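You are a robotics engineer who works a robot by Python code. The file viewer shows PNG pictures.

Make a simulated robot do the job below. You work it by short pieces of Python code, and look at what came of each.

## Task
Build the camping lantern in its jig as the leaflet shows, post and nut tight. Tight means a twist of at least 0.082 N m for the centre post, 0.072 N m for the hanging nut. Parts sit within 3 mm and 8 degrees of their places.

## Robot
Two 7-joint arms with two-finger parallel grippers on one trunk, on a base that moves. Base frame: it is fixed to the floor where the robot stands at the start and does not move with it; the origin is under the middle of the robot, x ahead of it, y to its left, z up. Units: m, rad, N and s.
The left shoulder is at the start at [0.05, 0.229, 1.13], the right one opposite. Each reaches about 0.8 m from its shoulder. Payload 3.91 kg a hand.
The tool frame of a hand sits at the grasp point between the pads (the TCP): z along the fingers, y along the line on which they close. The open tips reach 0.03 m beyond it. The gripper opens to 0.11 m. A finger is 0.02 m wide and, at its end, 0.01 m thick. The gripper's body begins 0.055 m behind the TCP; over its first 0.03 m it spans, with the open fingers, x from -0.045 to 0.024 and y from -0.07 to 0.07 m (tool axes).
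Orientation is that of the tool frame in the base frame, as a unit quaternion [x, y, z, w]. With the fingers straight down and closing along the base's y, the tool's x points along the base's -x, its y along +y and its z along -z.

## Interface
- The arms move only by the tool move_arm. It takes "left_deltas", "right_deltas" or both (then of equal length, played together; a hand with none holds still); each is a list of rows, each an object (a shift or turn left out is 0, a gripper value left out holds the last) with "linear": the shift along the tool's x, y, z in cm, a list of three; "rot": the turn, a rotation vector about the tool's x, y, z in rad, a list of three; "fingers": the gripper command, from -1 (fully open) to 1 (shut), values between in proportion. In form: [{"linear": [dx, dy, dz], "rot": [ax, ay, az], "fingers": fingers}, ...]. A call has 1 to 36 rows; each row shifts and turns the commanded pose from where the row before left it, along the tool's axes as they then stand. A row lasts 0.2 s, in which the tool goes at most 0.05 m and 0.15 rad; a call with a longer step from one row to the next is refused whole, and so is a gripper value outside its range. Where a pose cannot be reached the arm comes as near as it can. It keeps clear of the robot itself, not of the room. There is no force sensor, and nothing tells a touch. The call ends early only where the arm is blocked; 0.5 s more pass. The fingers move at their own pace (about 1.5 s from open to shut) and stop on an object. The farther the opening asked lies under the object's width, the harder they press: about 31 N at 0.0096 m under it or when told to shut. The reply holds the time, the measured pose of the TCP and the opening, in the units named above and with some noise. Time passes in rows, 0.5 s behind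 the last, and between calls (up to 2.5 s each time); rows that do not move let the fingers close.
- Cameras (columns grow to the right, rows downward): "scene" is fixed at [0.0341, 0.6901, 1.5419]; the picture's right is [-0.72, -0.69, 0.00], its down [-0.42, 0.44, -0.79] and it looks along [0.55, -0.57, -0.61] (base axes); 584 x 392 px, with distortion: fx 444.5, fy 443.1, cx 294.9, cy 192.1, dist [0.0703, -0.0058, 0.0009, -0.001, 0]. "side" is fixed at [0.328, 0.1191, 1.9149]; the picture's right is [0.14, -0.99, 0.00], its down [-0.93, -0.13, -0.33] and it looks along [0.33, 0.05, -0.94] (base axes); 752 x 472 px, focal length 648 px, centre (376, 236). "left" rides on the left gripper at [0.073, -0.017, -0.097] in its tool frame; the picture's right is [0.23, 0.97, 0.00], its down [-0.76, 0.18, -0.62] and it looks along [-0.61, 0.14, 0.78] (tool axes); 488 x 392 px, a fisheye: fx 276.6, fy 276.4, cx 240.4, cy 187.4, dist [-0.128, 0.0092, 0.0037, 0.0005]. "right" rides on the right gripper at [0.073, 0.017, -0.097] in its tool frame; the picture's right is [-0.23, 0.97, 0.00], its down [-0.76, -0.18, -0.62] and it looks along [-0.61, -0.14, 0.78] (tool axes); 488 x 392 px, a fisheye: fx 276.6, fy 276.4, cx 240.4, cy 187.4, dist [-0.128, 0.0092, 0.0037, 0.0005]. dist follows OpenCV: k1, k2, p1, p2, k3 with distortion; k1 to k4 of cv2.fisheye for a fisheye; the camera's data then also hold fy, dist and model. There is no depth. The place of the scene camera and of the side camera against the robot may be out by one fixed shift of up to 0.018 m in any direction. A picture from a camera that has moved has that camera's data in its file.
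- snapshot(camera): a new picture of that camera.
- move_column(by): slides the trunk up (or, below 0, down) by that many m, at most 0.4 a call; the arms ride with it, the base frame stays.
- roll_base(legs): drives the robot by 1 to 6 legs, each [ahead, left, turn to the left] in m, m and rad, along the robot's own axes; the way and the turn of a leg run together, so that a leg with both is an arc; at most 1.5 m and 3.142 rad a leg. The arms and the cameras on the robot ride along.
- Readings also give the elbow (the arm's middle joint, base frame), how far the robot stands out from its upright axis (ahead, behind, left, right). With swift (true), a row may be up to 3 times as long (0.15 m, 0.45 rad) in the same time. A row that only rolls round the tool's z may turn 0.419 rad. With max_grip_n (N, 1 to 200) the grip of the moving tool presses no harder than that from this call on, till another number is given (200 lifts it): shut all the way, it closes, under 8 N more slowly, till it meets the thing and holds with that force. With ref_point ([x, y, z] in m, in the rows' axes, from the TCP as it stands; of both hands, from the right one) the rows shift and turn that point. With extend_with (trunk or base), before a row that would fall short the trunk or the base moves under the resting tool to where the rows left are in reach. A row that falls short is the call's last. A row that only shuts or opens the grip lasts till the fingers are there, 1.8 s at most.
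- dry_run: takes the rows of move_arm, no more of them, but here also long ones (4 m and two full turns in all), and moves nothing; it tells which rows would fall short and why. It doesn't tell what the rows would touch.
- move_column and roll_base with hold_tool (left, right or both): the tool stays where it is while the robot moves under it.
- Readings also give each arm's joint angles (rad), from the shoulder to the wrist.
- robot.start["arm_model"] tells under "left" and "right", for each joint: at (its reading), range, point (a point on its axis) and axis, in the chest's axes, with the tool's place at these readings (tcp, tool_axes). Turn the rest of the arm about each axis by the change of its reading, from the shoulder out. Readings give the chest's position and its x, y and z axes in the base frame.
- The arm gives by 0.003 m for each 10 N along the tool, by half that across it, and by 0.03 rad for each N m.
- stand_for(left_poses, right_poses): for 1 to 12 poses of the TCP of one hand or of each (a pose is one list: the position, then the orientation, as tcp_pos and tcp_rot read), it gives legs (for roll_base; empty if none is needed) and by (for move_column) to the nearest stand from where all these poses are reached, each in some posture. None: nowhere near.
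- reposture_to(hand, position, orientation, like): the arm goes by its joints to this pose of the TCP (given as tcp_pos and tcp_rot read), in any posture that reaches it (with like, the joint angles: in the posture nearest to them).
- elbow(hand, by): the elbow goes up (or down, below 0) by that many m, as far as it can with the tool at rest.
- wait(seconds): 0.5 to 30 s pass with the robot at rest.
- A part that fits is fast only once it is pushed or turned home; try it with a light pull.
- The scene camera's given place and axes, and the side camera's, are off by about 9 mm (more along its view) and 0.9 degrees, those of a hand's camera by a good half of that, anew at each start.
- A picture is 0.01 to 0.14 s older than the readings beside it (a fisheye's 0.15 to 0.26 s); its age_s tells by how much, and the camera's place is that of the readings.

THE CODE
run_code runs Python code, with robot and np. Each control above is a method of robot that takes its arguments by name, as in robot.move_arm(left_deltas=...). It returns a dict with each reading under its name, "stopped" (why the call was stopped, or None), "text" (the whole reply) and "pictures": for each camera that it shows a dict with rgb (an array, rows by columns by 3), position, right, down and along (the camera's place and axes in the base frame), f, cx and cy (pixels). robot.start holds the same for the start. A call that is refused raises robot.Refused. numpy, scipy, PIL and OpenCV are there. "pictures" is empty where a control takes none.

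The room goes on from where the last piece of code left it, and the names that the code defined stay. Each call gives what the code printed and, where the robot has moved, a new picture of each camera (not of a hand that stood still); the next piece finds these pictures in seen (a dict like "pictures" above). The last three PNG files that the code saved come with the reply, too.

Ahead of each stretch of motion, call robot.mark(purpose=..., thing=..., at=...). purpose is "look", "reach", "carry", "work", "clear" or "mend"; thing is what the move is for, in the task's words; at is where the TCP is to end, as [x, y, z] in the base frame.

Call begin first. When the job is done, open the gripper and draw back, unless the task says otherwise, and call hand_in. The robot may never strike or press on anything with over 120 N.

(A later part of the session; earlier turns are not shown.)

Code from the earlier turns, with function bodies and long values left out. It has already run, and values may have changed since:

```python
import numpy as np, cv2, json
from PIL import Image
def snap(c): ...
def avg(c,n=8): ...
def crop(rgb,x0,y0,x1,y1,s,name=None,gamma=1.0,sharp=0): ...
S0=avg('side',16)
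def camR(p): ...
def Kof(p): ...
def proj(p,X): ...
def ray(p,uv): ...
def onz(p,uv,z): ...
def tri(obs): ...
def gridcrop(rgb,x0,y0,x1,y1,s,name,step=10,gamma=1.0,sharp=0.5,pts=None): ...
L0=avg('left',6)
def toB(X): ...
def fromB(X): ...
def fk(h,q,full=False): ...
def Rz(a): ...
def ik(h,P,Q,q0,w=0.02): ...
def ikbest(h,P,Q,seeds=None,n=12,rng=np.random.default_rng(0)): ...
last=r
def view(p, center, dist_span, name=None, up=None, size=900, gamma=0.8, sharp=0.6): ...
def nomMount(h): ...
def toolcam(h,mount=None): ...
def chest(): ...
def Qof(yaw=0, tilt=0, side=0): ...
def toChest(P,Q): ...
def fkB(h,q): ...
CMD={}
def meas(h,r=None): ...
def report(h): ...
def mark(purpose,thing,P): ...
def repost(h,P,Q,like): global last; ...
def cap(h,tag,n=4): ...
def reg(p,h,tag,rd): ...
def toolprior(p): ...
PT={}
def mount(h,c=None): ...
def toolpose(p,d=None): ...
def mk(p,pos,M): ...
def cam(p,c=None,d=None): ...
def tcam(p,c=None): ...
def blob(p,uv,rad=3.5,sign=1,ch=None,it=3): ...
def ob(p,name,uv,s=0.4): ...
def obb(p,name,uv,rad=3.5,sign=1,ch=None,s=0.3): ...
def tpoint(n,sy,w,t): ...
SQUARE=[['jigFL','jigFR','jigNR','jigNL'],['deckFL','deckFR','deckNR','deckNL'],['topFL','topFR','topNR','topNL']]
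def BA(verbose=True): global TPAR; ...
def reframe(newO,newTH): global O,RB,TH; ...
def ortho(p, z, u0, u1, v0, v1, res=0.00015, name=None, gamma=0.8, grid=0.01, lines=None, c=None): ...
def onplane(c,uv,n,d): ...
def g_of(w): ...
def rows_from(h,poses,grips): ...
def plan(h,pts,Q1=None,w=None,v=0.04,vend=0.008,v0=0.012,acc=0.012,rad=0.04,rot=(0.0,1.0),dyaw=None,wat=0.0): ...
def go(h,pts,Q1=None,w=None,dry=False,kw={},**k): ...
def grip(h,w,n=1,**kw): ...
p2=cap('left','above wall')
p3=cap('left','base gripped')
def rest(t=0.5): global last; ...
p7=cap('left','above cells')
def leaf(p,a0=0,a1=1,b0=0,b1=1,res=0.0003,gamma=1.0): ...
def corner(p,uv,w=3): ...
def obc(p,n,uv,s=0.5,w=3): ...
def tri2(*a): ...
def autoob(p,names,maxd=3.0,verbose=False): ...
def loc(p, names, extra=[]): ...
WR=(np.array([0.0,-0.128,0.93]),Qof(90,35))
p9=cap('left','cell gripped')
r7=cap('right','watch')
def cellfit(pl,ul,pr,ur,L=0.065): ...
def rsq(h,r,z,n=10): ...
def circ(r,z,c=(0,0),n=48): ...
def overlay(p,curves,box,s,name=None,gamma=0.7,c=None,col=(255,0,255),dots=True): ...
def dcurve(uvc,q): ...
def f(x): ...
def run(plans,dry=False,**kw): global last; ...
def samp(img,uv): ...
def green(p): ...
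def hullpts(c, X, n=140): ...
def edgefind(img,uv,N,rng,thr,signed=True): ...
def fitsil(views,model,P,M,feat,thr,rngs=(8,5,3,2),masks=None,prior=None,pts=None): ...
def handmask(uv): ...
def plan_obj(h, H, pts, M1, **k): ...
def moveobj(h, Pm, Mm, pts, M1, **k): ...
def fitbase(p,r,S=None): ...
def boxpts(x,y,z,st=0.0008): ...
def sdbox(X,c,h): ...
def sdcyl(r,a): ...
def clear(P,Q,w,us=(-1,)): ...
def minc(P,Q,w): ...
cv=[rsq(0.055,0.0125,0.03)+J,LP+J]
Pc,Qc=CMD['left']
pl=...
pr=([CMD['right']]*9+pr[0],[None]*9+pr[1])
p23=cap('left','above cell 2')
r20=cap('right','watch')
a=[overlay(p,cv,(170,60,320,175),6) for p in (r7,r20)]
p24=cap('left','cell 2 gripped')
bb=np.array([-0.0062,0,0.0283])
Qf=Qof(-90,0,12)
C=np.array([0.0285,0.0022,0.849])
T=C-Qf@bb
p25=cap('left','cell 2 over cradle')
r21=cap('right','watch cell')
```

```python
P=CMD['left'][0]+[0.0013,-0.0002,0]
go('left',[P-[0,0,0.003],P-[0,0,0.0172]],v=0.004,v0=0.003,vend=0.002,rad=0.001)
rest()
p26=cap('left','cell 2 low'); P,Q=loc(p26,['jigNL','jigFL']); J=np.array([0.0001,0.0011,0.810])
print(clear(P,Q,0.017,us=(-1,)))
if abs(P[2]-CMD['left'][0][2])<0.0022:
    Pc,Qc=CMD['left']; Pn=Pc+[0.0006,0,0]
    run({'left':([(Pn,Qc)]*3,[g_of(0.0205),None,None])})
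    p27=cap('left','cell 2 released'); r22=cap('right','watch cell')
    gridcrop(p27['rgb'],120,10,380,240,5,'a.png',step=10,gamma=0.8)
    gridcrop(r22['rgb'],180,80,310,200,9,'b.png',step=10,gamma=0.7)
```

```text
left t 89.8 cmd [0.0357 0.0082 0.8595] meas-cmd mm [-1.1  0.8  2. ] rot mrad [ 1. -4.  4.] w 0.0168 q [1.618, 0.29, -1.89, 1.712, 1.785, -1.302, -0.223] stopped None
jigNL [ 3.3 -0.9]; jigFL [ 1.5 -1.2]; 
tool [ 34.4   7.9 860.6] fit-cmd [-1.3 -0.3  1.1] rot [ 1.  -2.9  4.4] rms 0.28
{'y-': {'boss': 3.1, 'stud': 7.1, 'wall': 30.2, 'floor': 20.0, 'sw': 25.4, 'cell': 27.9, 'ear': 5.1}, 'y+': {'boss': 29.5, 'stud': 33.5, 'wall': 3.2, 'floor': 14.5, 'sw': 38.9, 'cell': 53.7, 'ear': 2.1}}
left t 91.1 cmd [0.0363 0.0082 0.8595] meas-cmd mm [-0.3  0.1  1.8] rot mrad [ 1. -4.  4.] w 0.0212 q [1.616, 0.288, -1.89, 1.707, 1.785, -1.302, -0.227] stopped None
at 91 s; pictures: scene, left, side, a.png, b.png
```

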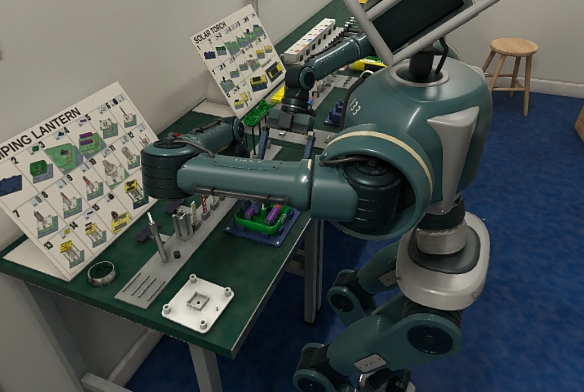

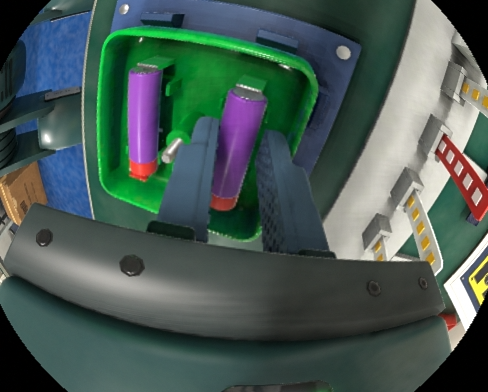

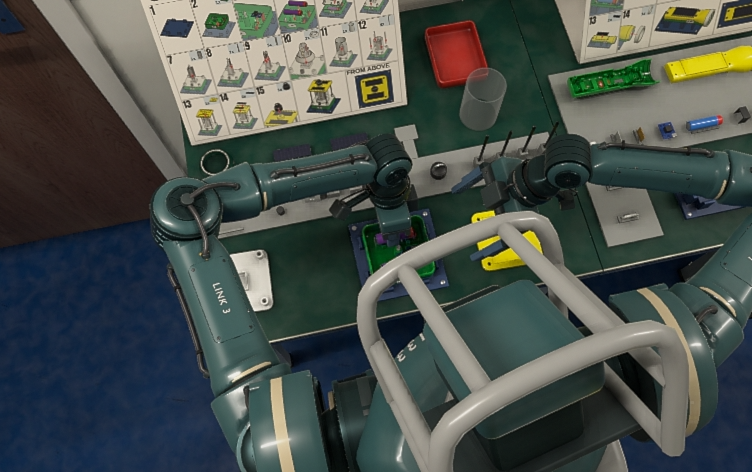

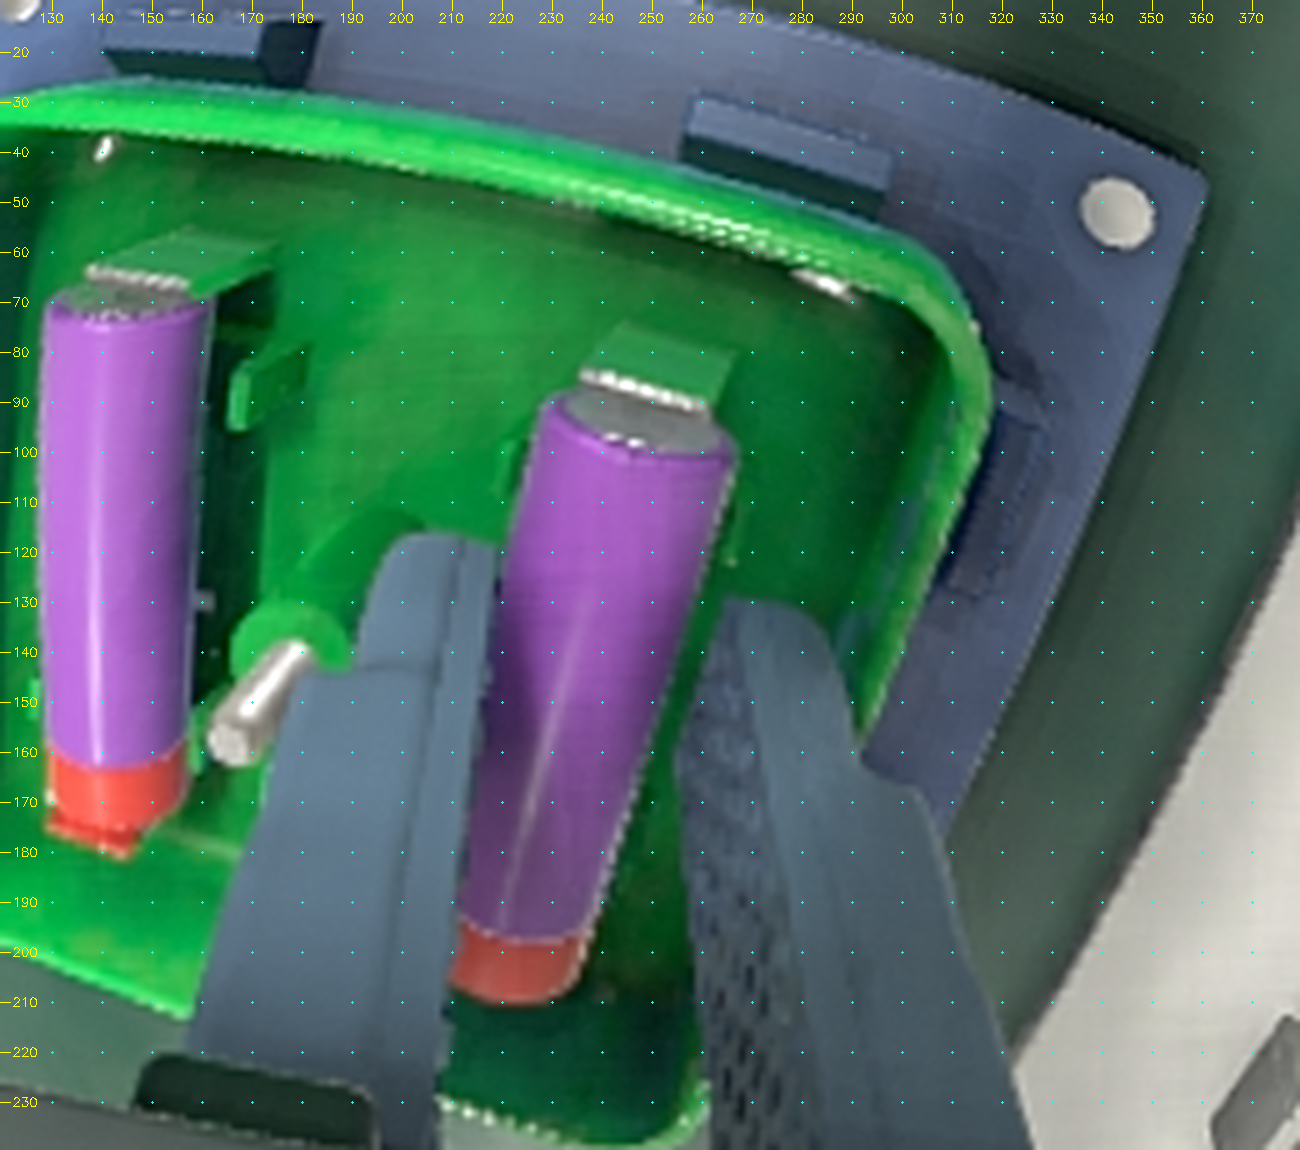

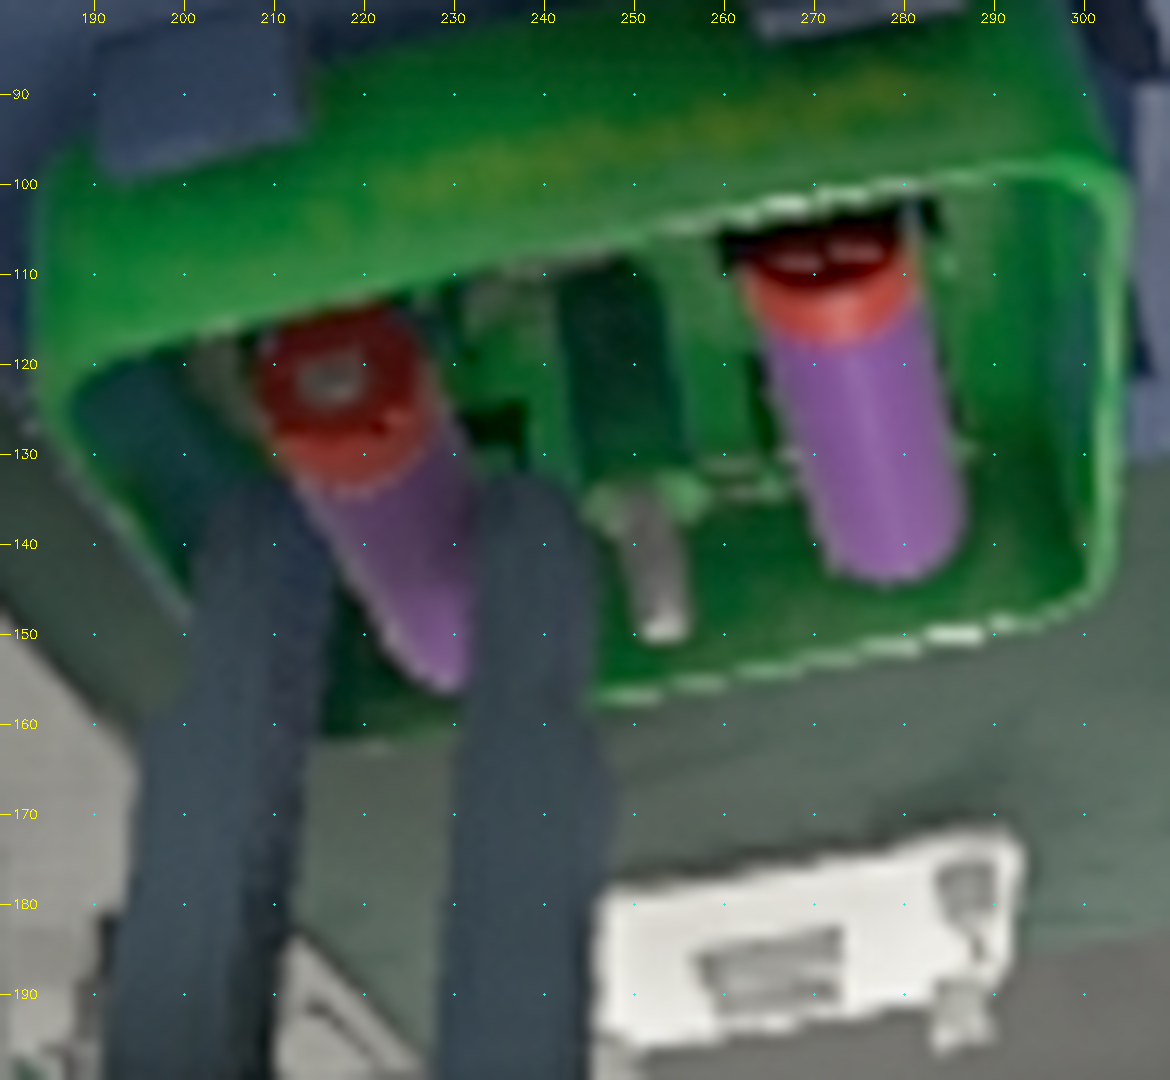

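```python
Pc,Qc=CMD['left']
mark('work','battery cell',[0.027,0.002,0.8665])
go('left',[Pc+[-0.0006,0,0.0005],Pc+[-0.0006,0,0]-Qc[:,2]*0.018],v=0.005,v0=0.002,vend=0.004,acc=0.002,rad=0.0003)
r23=cap('right','watch cell'); p28=cap('left','lifted')
gridcrop(r23['rgb'],180,80,310,200,9,'b.png',step=10,gamma=0.7)
gridcrop(p28['rgb'],120,10,380,240,4,'a.png',step=10,gamma=0.8)
```

```text
left t 92.5 cmd [0.0394 0.0082 0.8771] meas-cmd mm [ 0.  -0.9 -0.2] rot mrad [ 1. -4.  4.] w 0.0206 q [1.625, 0.29, -1.874, 1.698, 1.798, -1.321, -0.236] stopped None
at 97 s; pictures: scene, left, side, b.png, a.png
```

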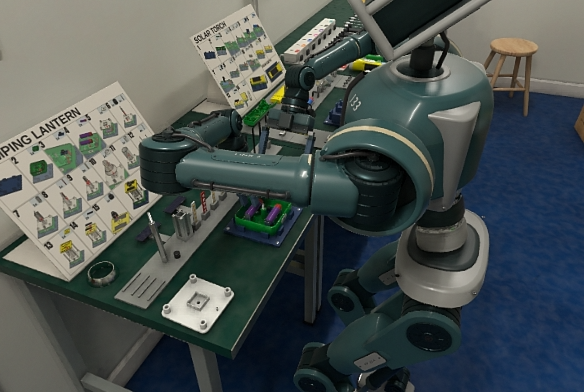

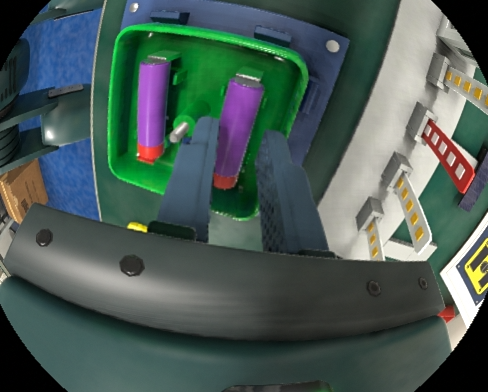

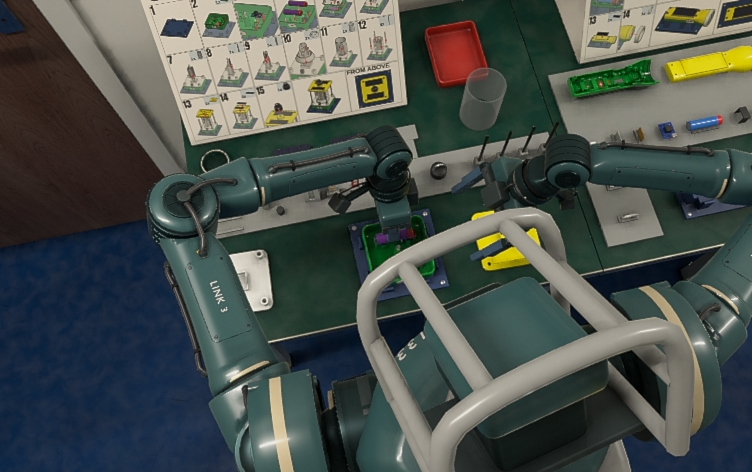

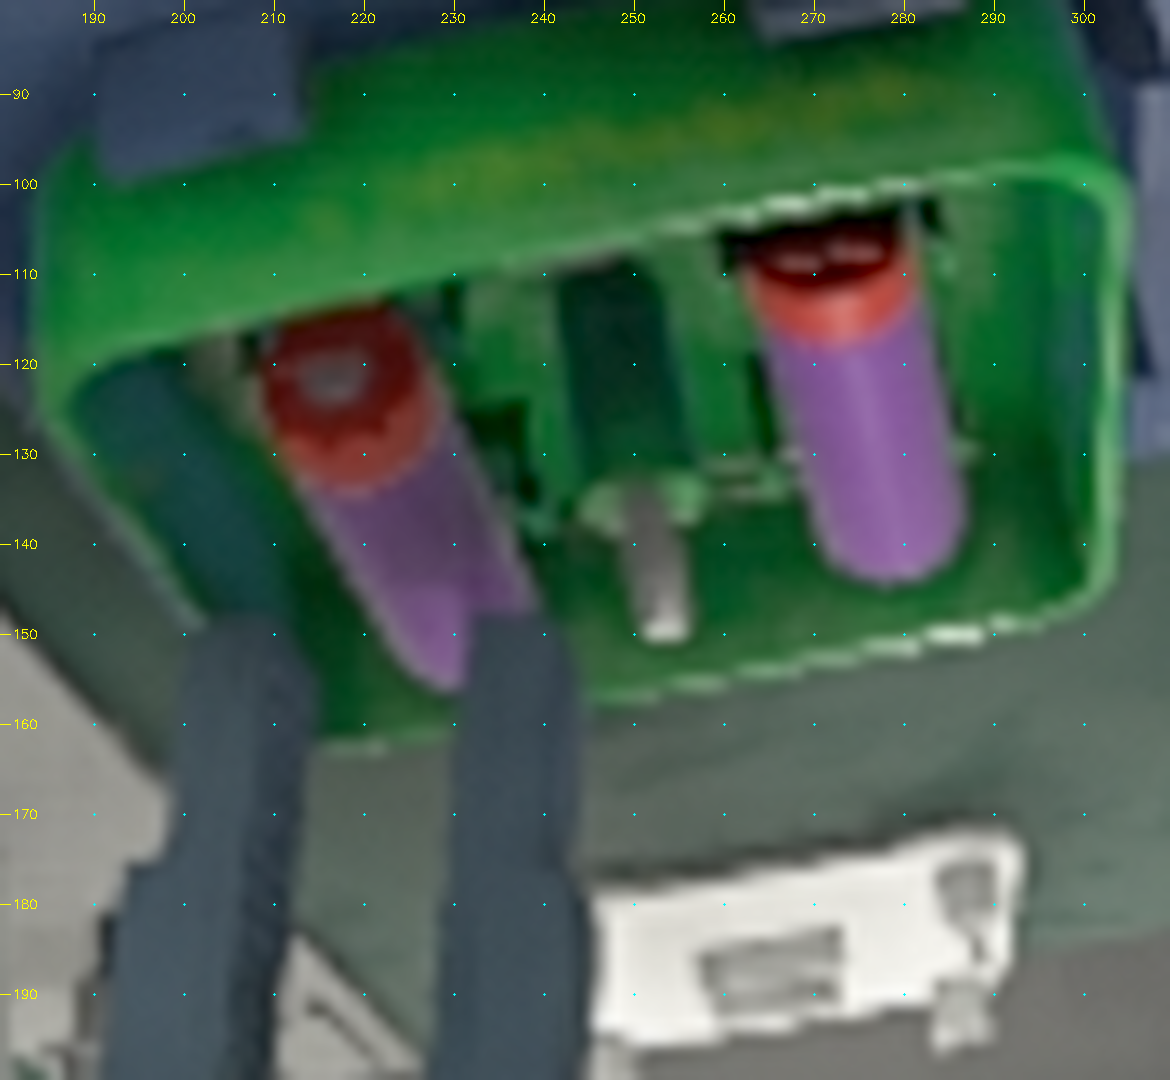

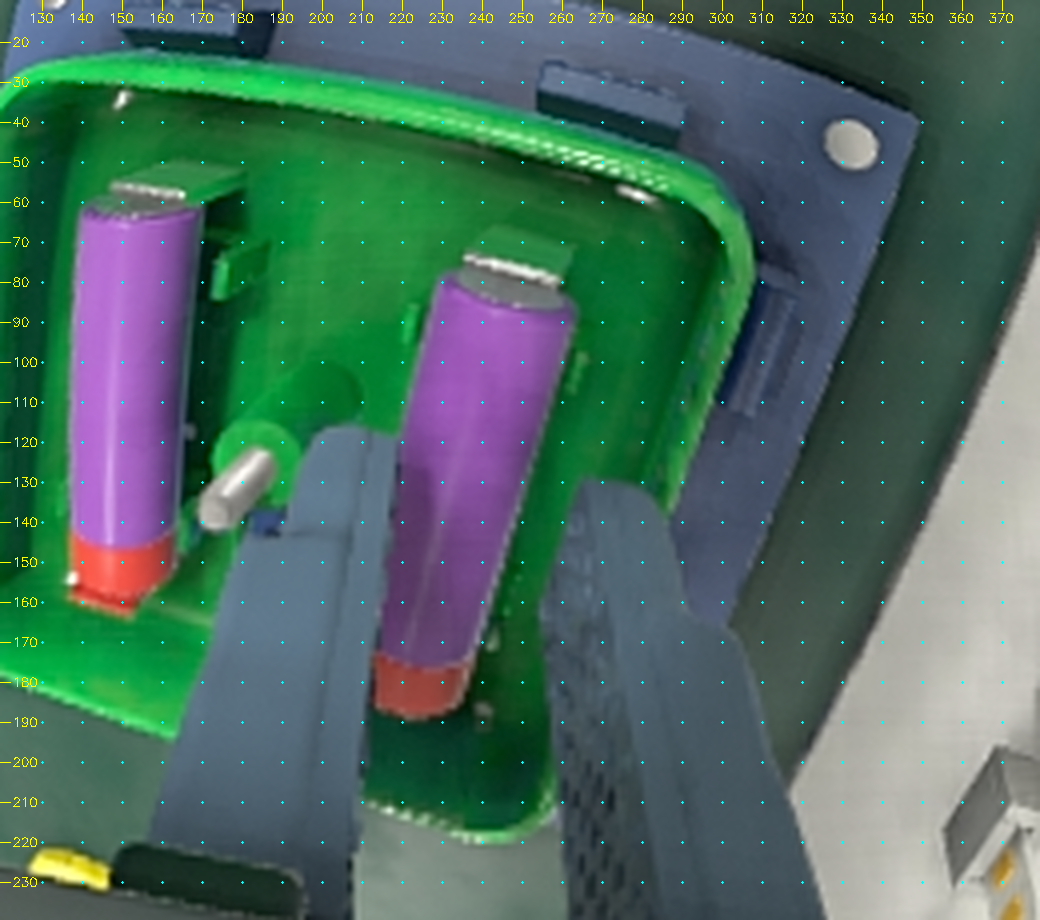

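```python
mark('work','battery cell',[0.028,0.002,0.8665])
go('left',[[0.033,0.004,0.881],[0.0282,0.0022,0.879],[0.0282,0.0022,0.862]],Qof(-90),w=0.0,v=0.003,v0=0.003,vend=0.002,rot=(0,0.4),rad=0.002)
rest()
p29=cap('left','cell 2 pressed'); r24=cap('right','watch cell'); loc(p29,['jigNL','jigFL'])
gridcrop(r24['rgb'],180,80,310,200,9,'b.png',step=10,gamma=0.7)
gridcrop(p29['rgb'],100,10,380,240,4,'a.png',step=10,gamma=0.8)
```

```text
left t 100.7 cmd [0.0282 0.0022 0.862 ] meas-cmd mm [-1.6 -0.4  4.4] rot mrad [-2. -4.  4.] w 0.0002 q [1.658, 0.281, -1.932, 1.873, 1.55, -1.223, 0.002] stopped None
jigFL [-1.2 -0.2]; 
tool [ 27.2   1.9 866.2] fit-cmd [-1.  -0.3  4.2] rot [-1.1 -3.8  3.4] rms 0.17
at 101 s; pictures: scene, left, side, b.png, a.png
```

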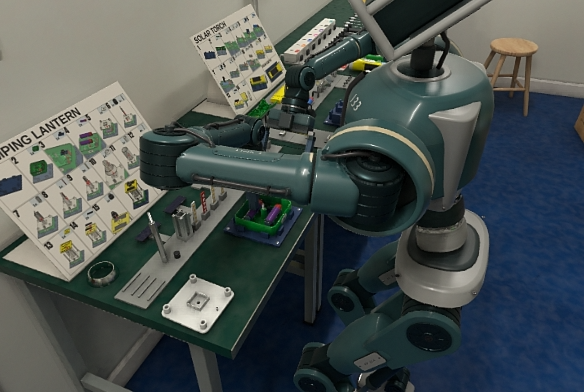

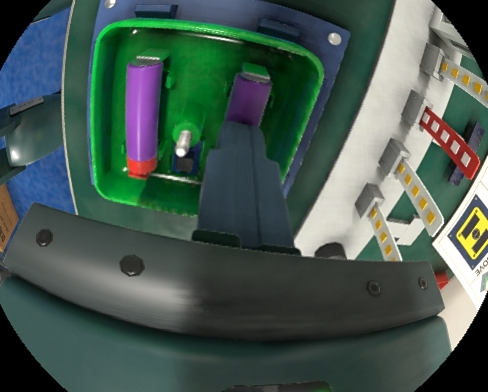

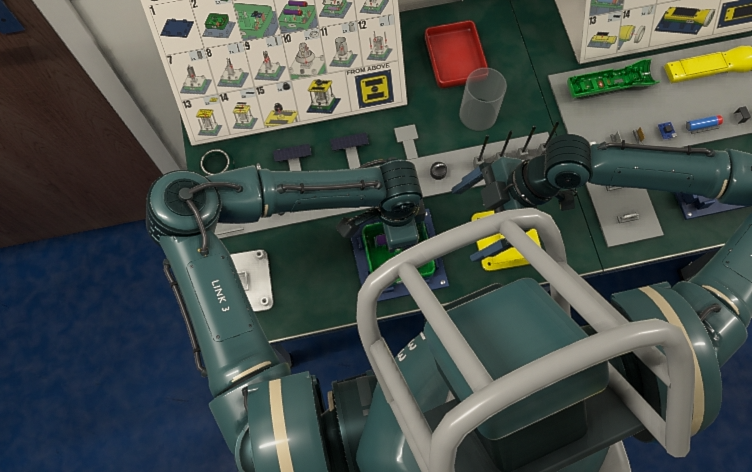

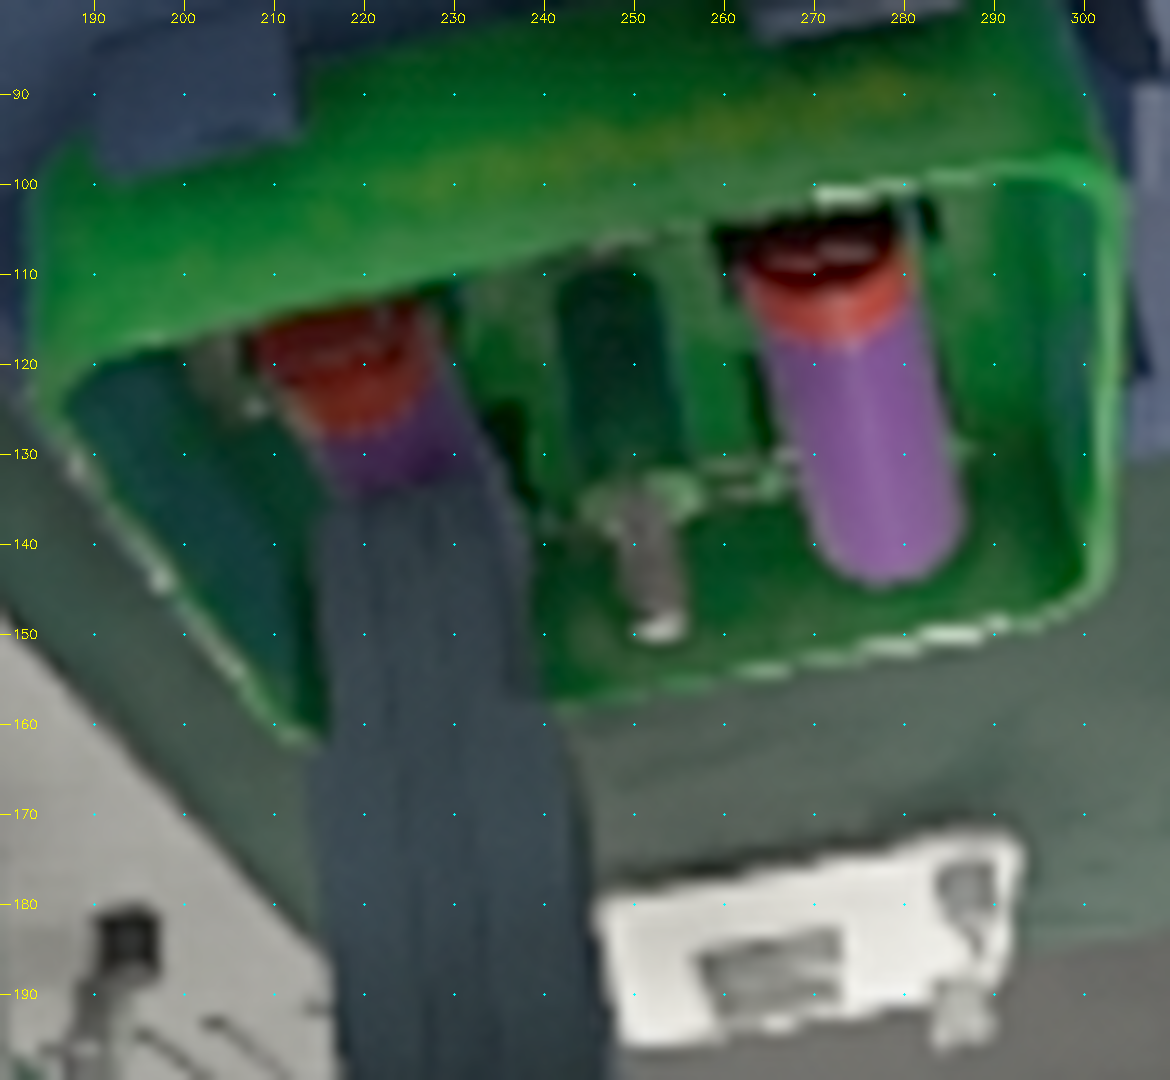

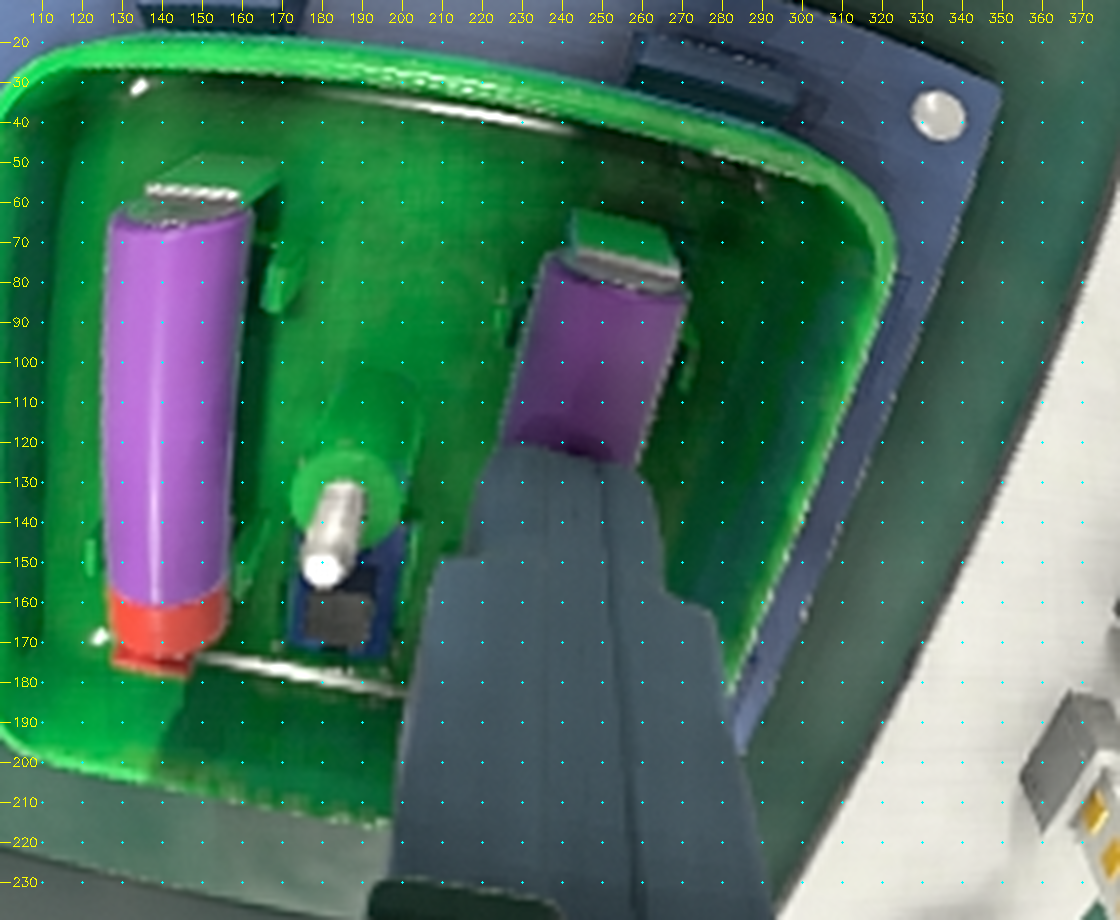

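```python
for n in SQUARE[1]+['deckC']: print(n,np.round(PT[n]*1e3,1))
q=np.array([PT[n] for n in SQUARE[1]]); DC=q.mean(0); dy=np.degrees(np.arctan2(*( (q[0]+q[1]-q[2]-q[3])[[1,0]]))); print(DC,dy)
a=[ortho(p,z,-0.02,0.04,0.257,0.317,res=0.00011,gamma=1.6) for z in (0.808,0.818) for p in (p3,p9,p7)]
Image.fromarray(np.vstack([np.hstack(a[:3]),np.hstack(a[3:])])).save('a.png')
a=[ortho(p,0.808,-0.055,0.075,0.222,0.352,res=0.00022,gamma=1.6) for p in (p2,p7,S0)]
Image.fromarray(np.hstack(a)).save('b.png')
a=np.hstack([crop(L0['rgb'],245,195,325,260,9,gamma=1.5,sharp=.5),crop(r20['rgb'],225,155,305,220,9,gamma=1.0,sharp=.5)]); Image.fromarray(a).save('c.png')
```

```text
deckFL [ 54.7 327.8 821.6]
deckFR [ 50.7 241.6 821.8]
deckNR [-35.4 245.5 821.6]
deckNL [-31.5 331.6 821.7]
deckC [  9.7 286.6 808.3]
[0.0096 0.2866 0.8217] -2.602937188365408
at 101 s; pictures: a.png, b.png, c.png
```

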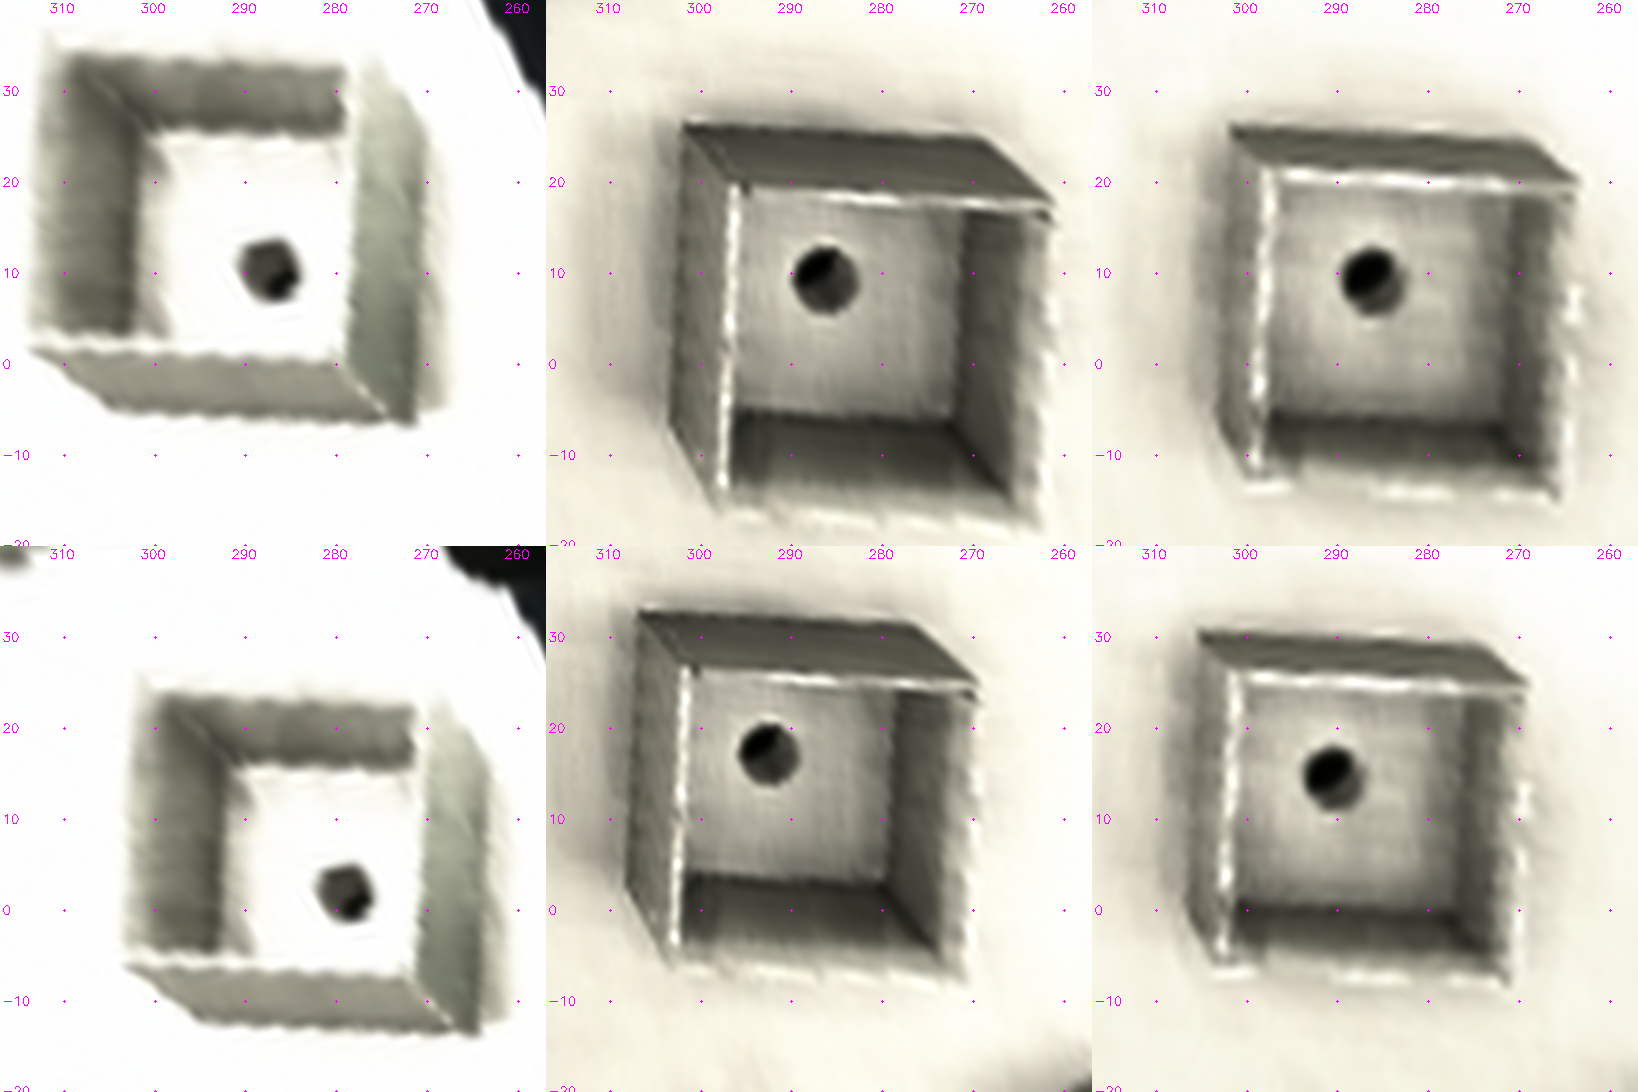

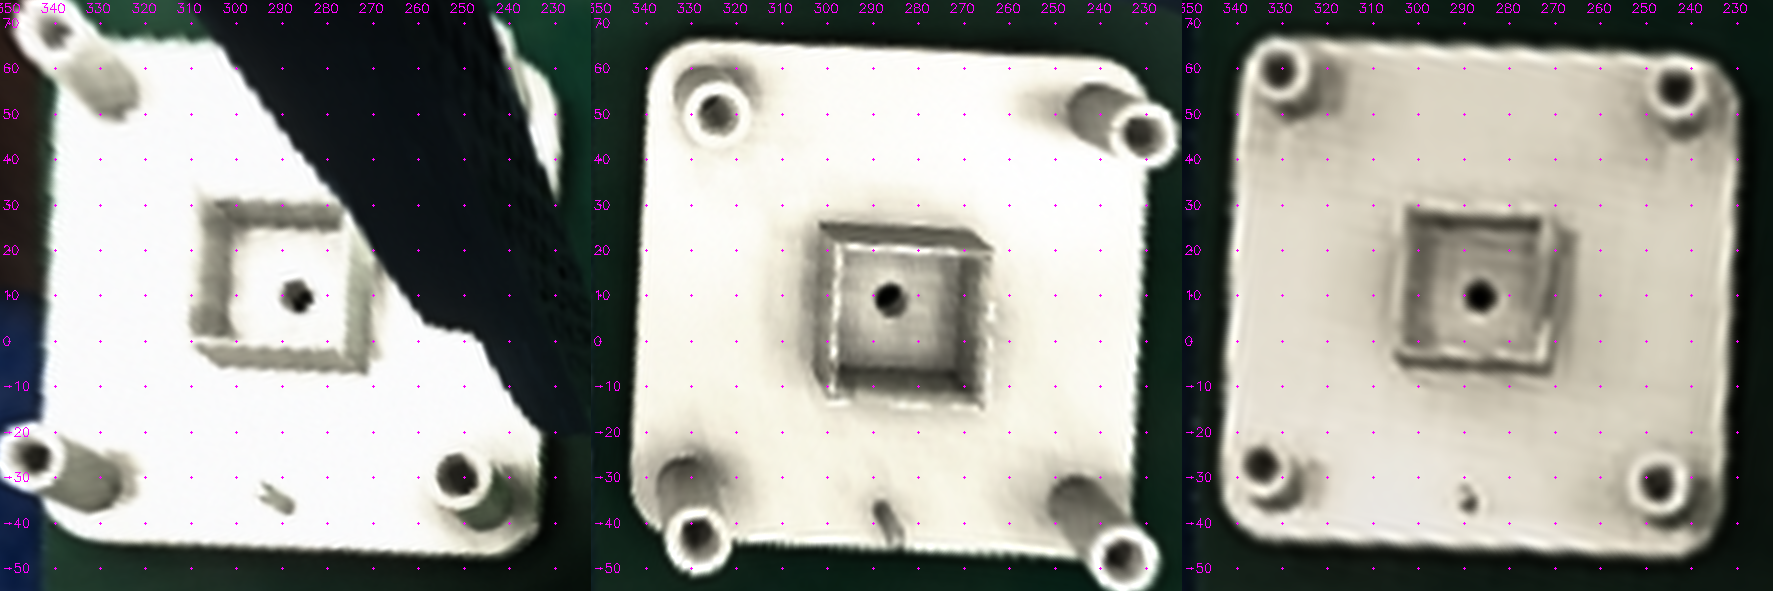

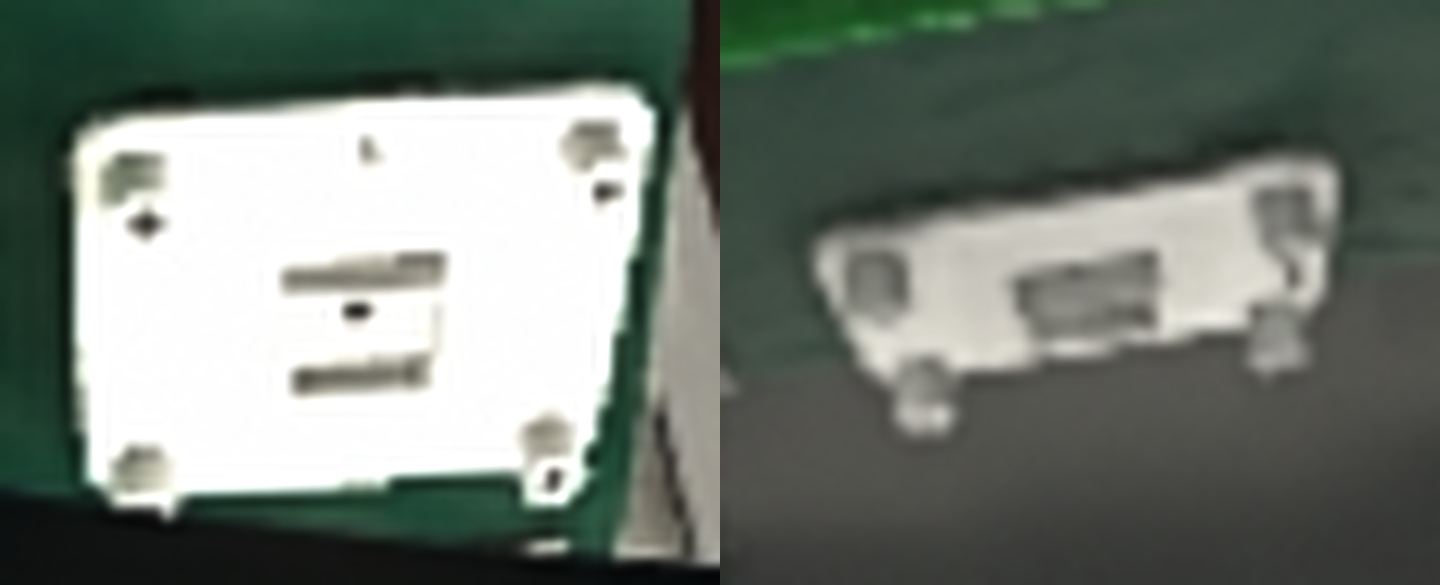

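```python
mark('reach','white deck',[0.0096,0.2866,0.8405])
go('left',[[0.0282,0.0022,0.915],[0.0100,0.2866,0.915],[0.0100,0.2866,0.8402]],Qof(-2.7),w=0.044,wat=0.1,rot=(0.1,0.8),rad=0.035,vend=0.005)
rest()
p30=cap('left','at deck'); r25=cap('right','cells in')
loc(p30,['deckC','deckNL','deckNR','deckFR','deckFL','jigNL'])
gridcrop(p30['rgb'],60,0,420,260,4,'a.png',step=20,gamma=1.3,pts=proj(cam(p30),[PT[n] for n in SQUARE[1]+['deckC']]))
gridcrop(r25['rgb'],180,80,310,200,9,'b.png',step=10,gamma=0.7)
```

```text
left t 105.0 cmd [0.01   0.2866 0.8402] meas-cmd mm [-0.6  0.4 -0.9] rot mrad [-0. -2. -1.] w 0.0443 q [1.693, 1.199, -2.131, 2.121, 1.365, -1.168, 0.89] stopped None
deckC [-0.2  0. ]; deckNL [-1.4  1. ]; deckNR [0.1 2.4]; deckFR [-1.8 15.2]; deckFL [7.2 1.3]; 
tool [  8.6 287.  840.2] fit-cmd [-1.4  0.4  0. ] rot [-1.  -2.9 -2.1] rms 0.46
at 105 s; pictures: scene, left, side, a.png, b.png
```

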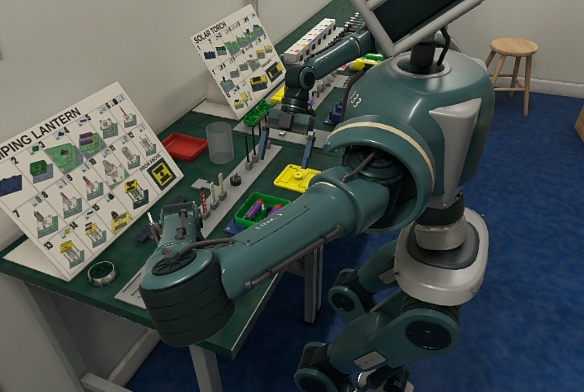

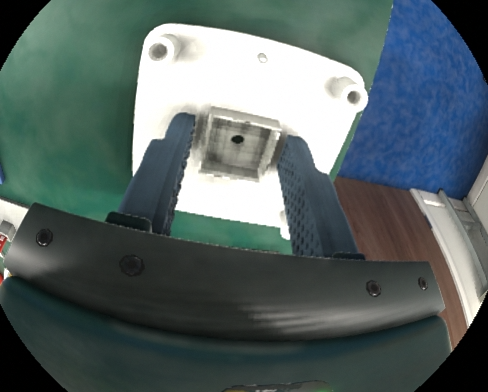

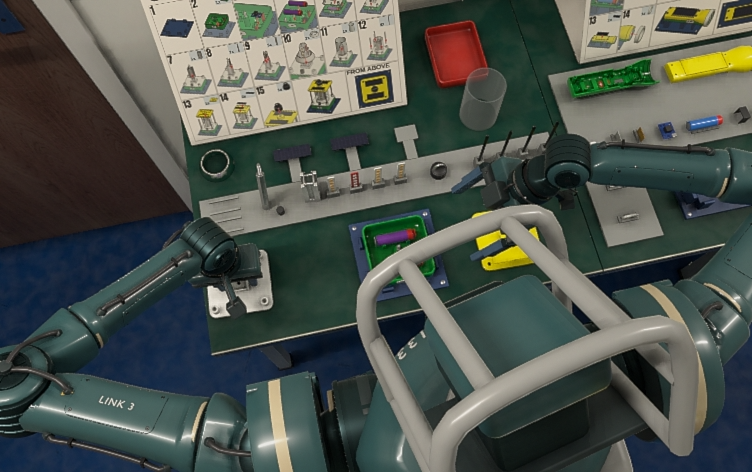

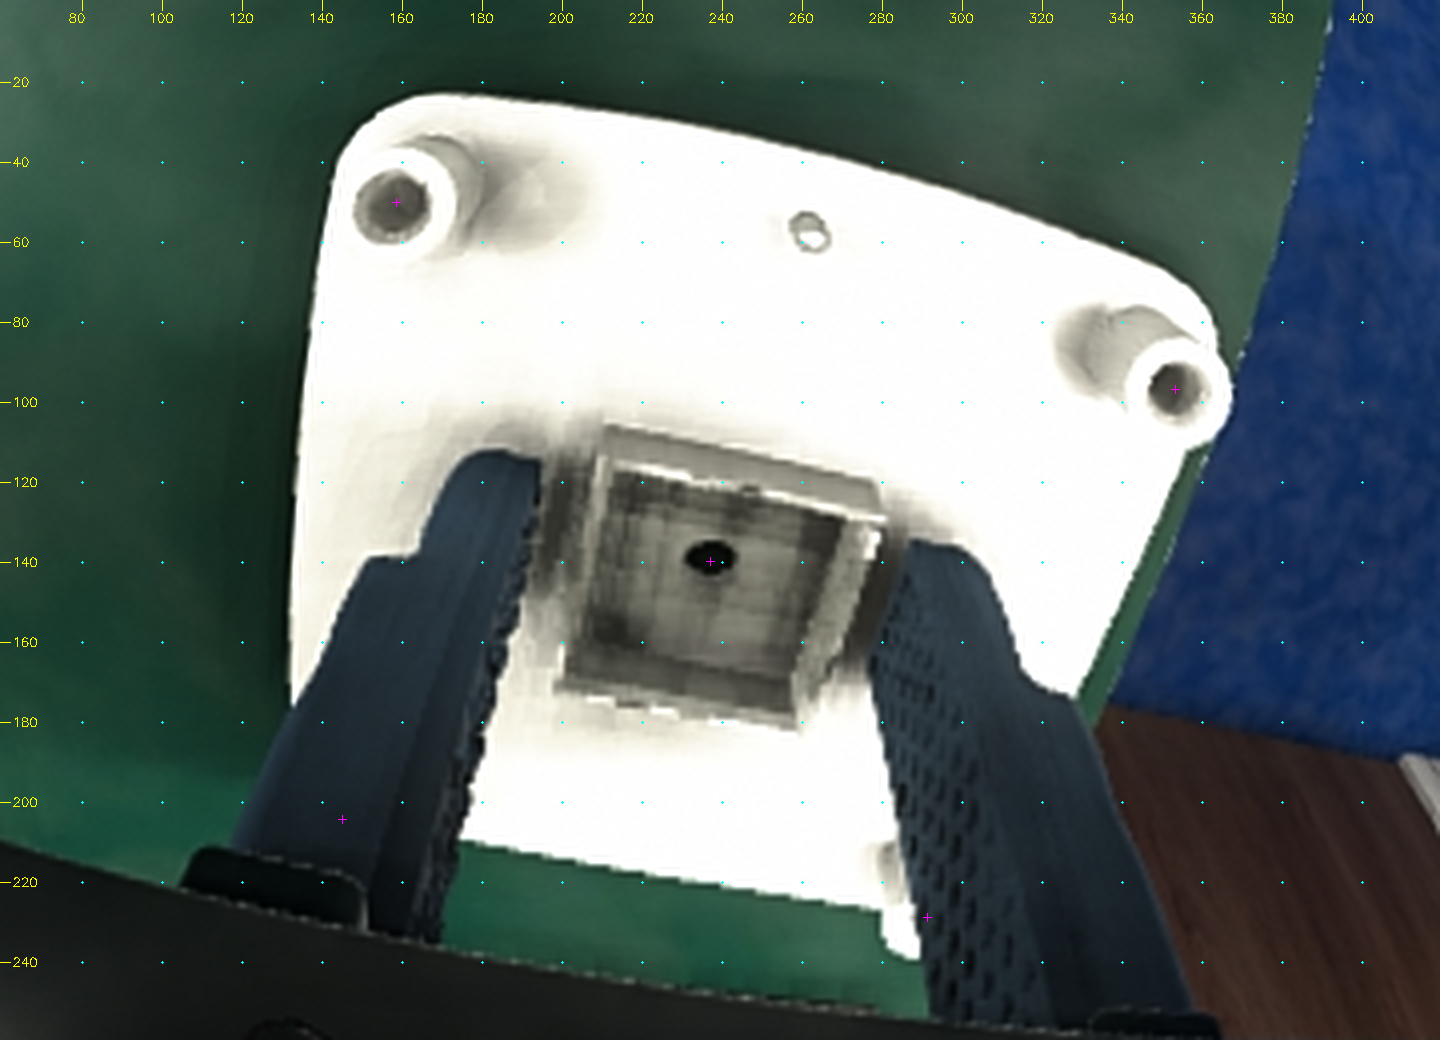

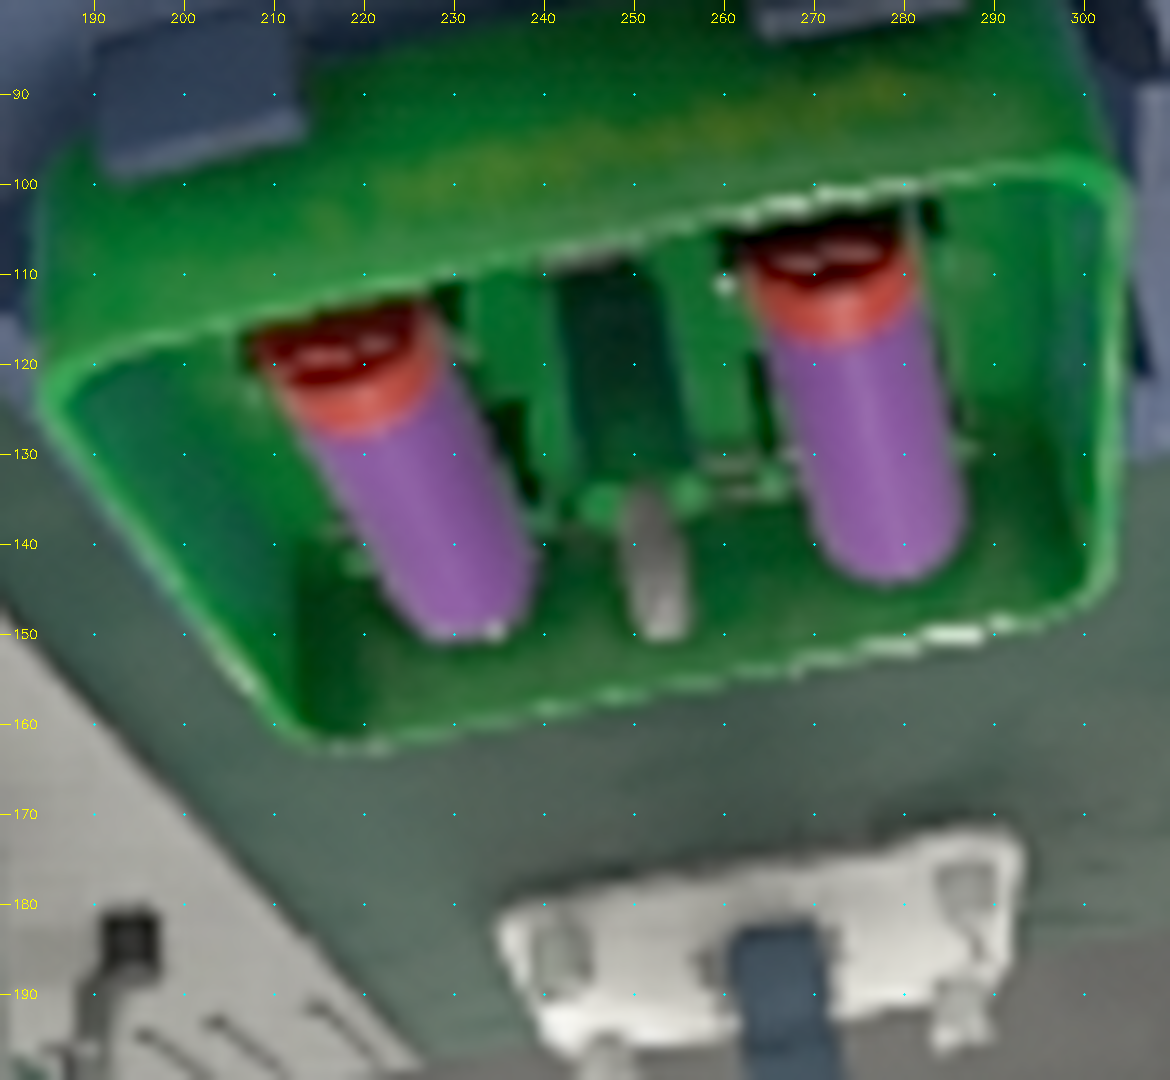

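```python
grip('left',0); rest()
p31=cap('left','deck gripped'); print(last['left_width'])
assert 0.029<last['left_width']<0.035
mark('carry','white deck',[0.001,0.002,0.875])
go('left',[[0.0100,0.2866,0.915],[0.0012,0.0022,0.915],[0.0012,0.0022,0.8975]],Qof(0),rot=(0.1,0.8),rad=[0.04,0.012],vend=0.005,v=0.035)
rest()
p32=cap('left','deck over base'); r26=cap('right','deck over base')
loc(p32,['jigNL','jigNR']); loc(r26,['jigNR','jigFR','topFL'])
gridcrop(p32['rgb'],100,0,400,250,5,'a.png',step=10,gamma=1.2,pts=proj(cam(p32),[PT[n] for n in SQUARE[0]]))
gridcrop(r26['rgb'],170,80,330,200,9,'b.png',step=10,gamma=0.8)
```

```text
left t 106.2 cmd [0.01   0.2866 0.8402] meas-cmd mm [-0.5  0.2 -0.6] rot mrad [-1. -4. -3.] w 0.0321 q [1.695, 1.201, -2.131, 2.121, 1.365, -1.168, 0.89] stopped None
0.0321
left t 109.6 cmd [0.0012 0.0022 0.8975] meas-cmd mm [-0.7 -1.7  0.1] rot mrad [-2.  0.  3.] w 0.0321 q [1.688, 0.295, -1.869, 1.979, 1.573, -1.285, 1.66] stopped None
jigNL [0.1 1.8]; 
tool [ -0.3   1.  897.7] fit-cmd [-1.5 -1.2  0.2] rot [-2.4  1.   4.1] rms 0.38
jigNR [-1.1 -0.4]; jigFR [-0.1 -0.3]; topFL [-0.2 -0.1]; 
tool [  -0.7 -127.3  930.2] fit-cmd [-0.7  0.7  0.2] rot [-1.  -1.9  4.4] rms 0.29
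at 110 s; pictures: scene, left, side, a.png, b.png
```

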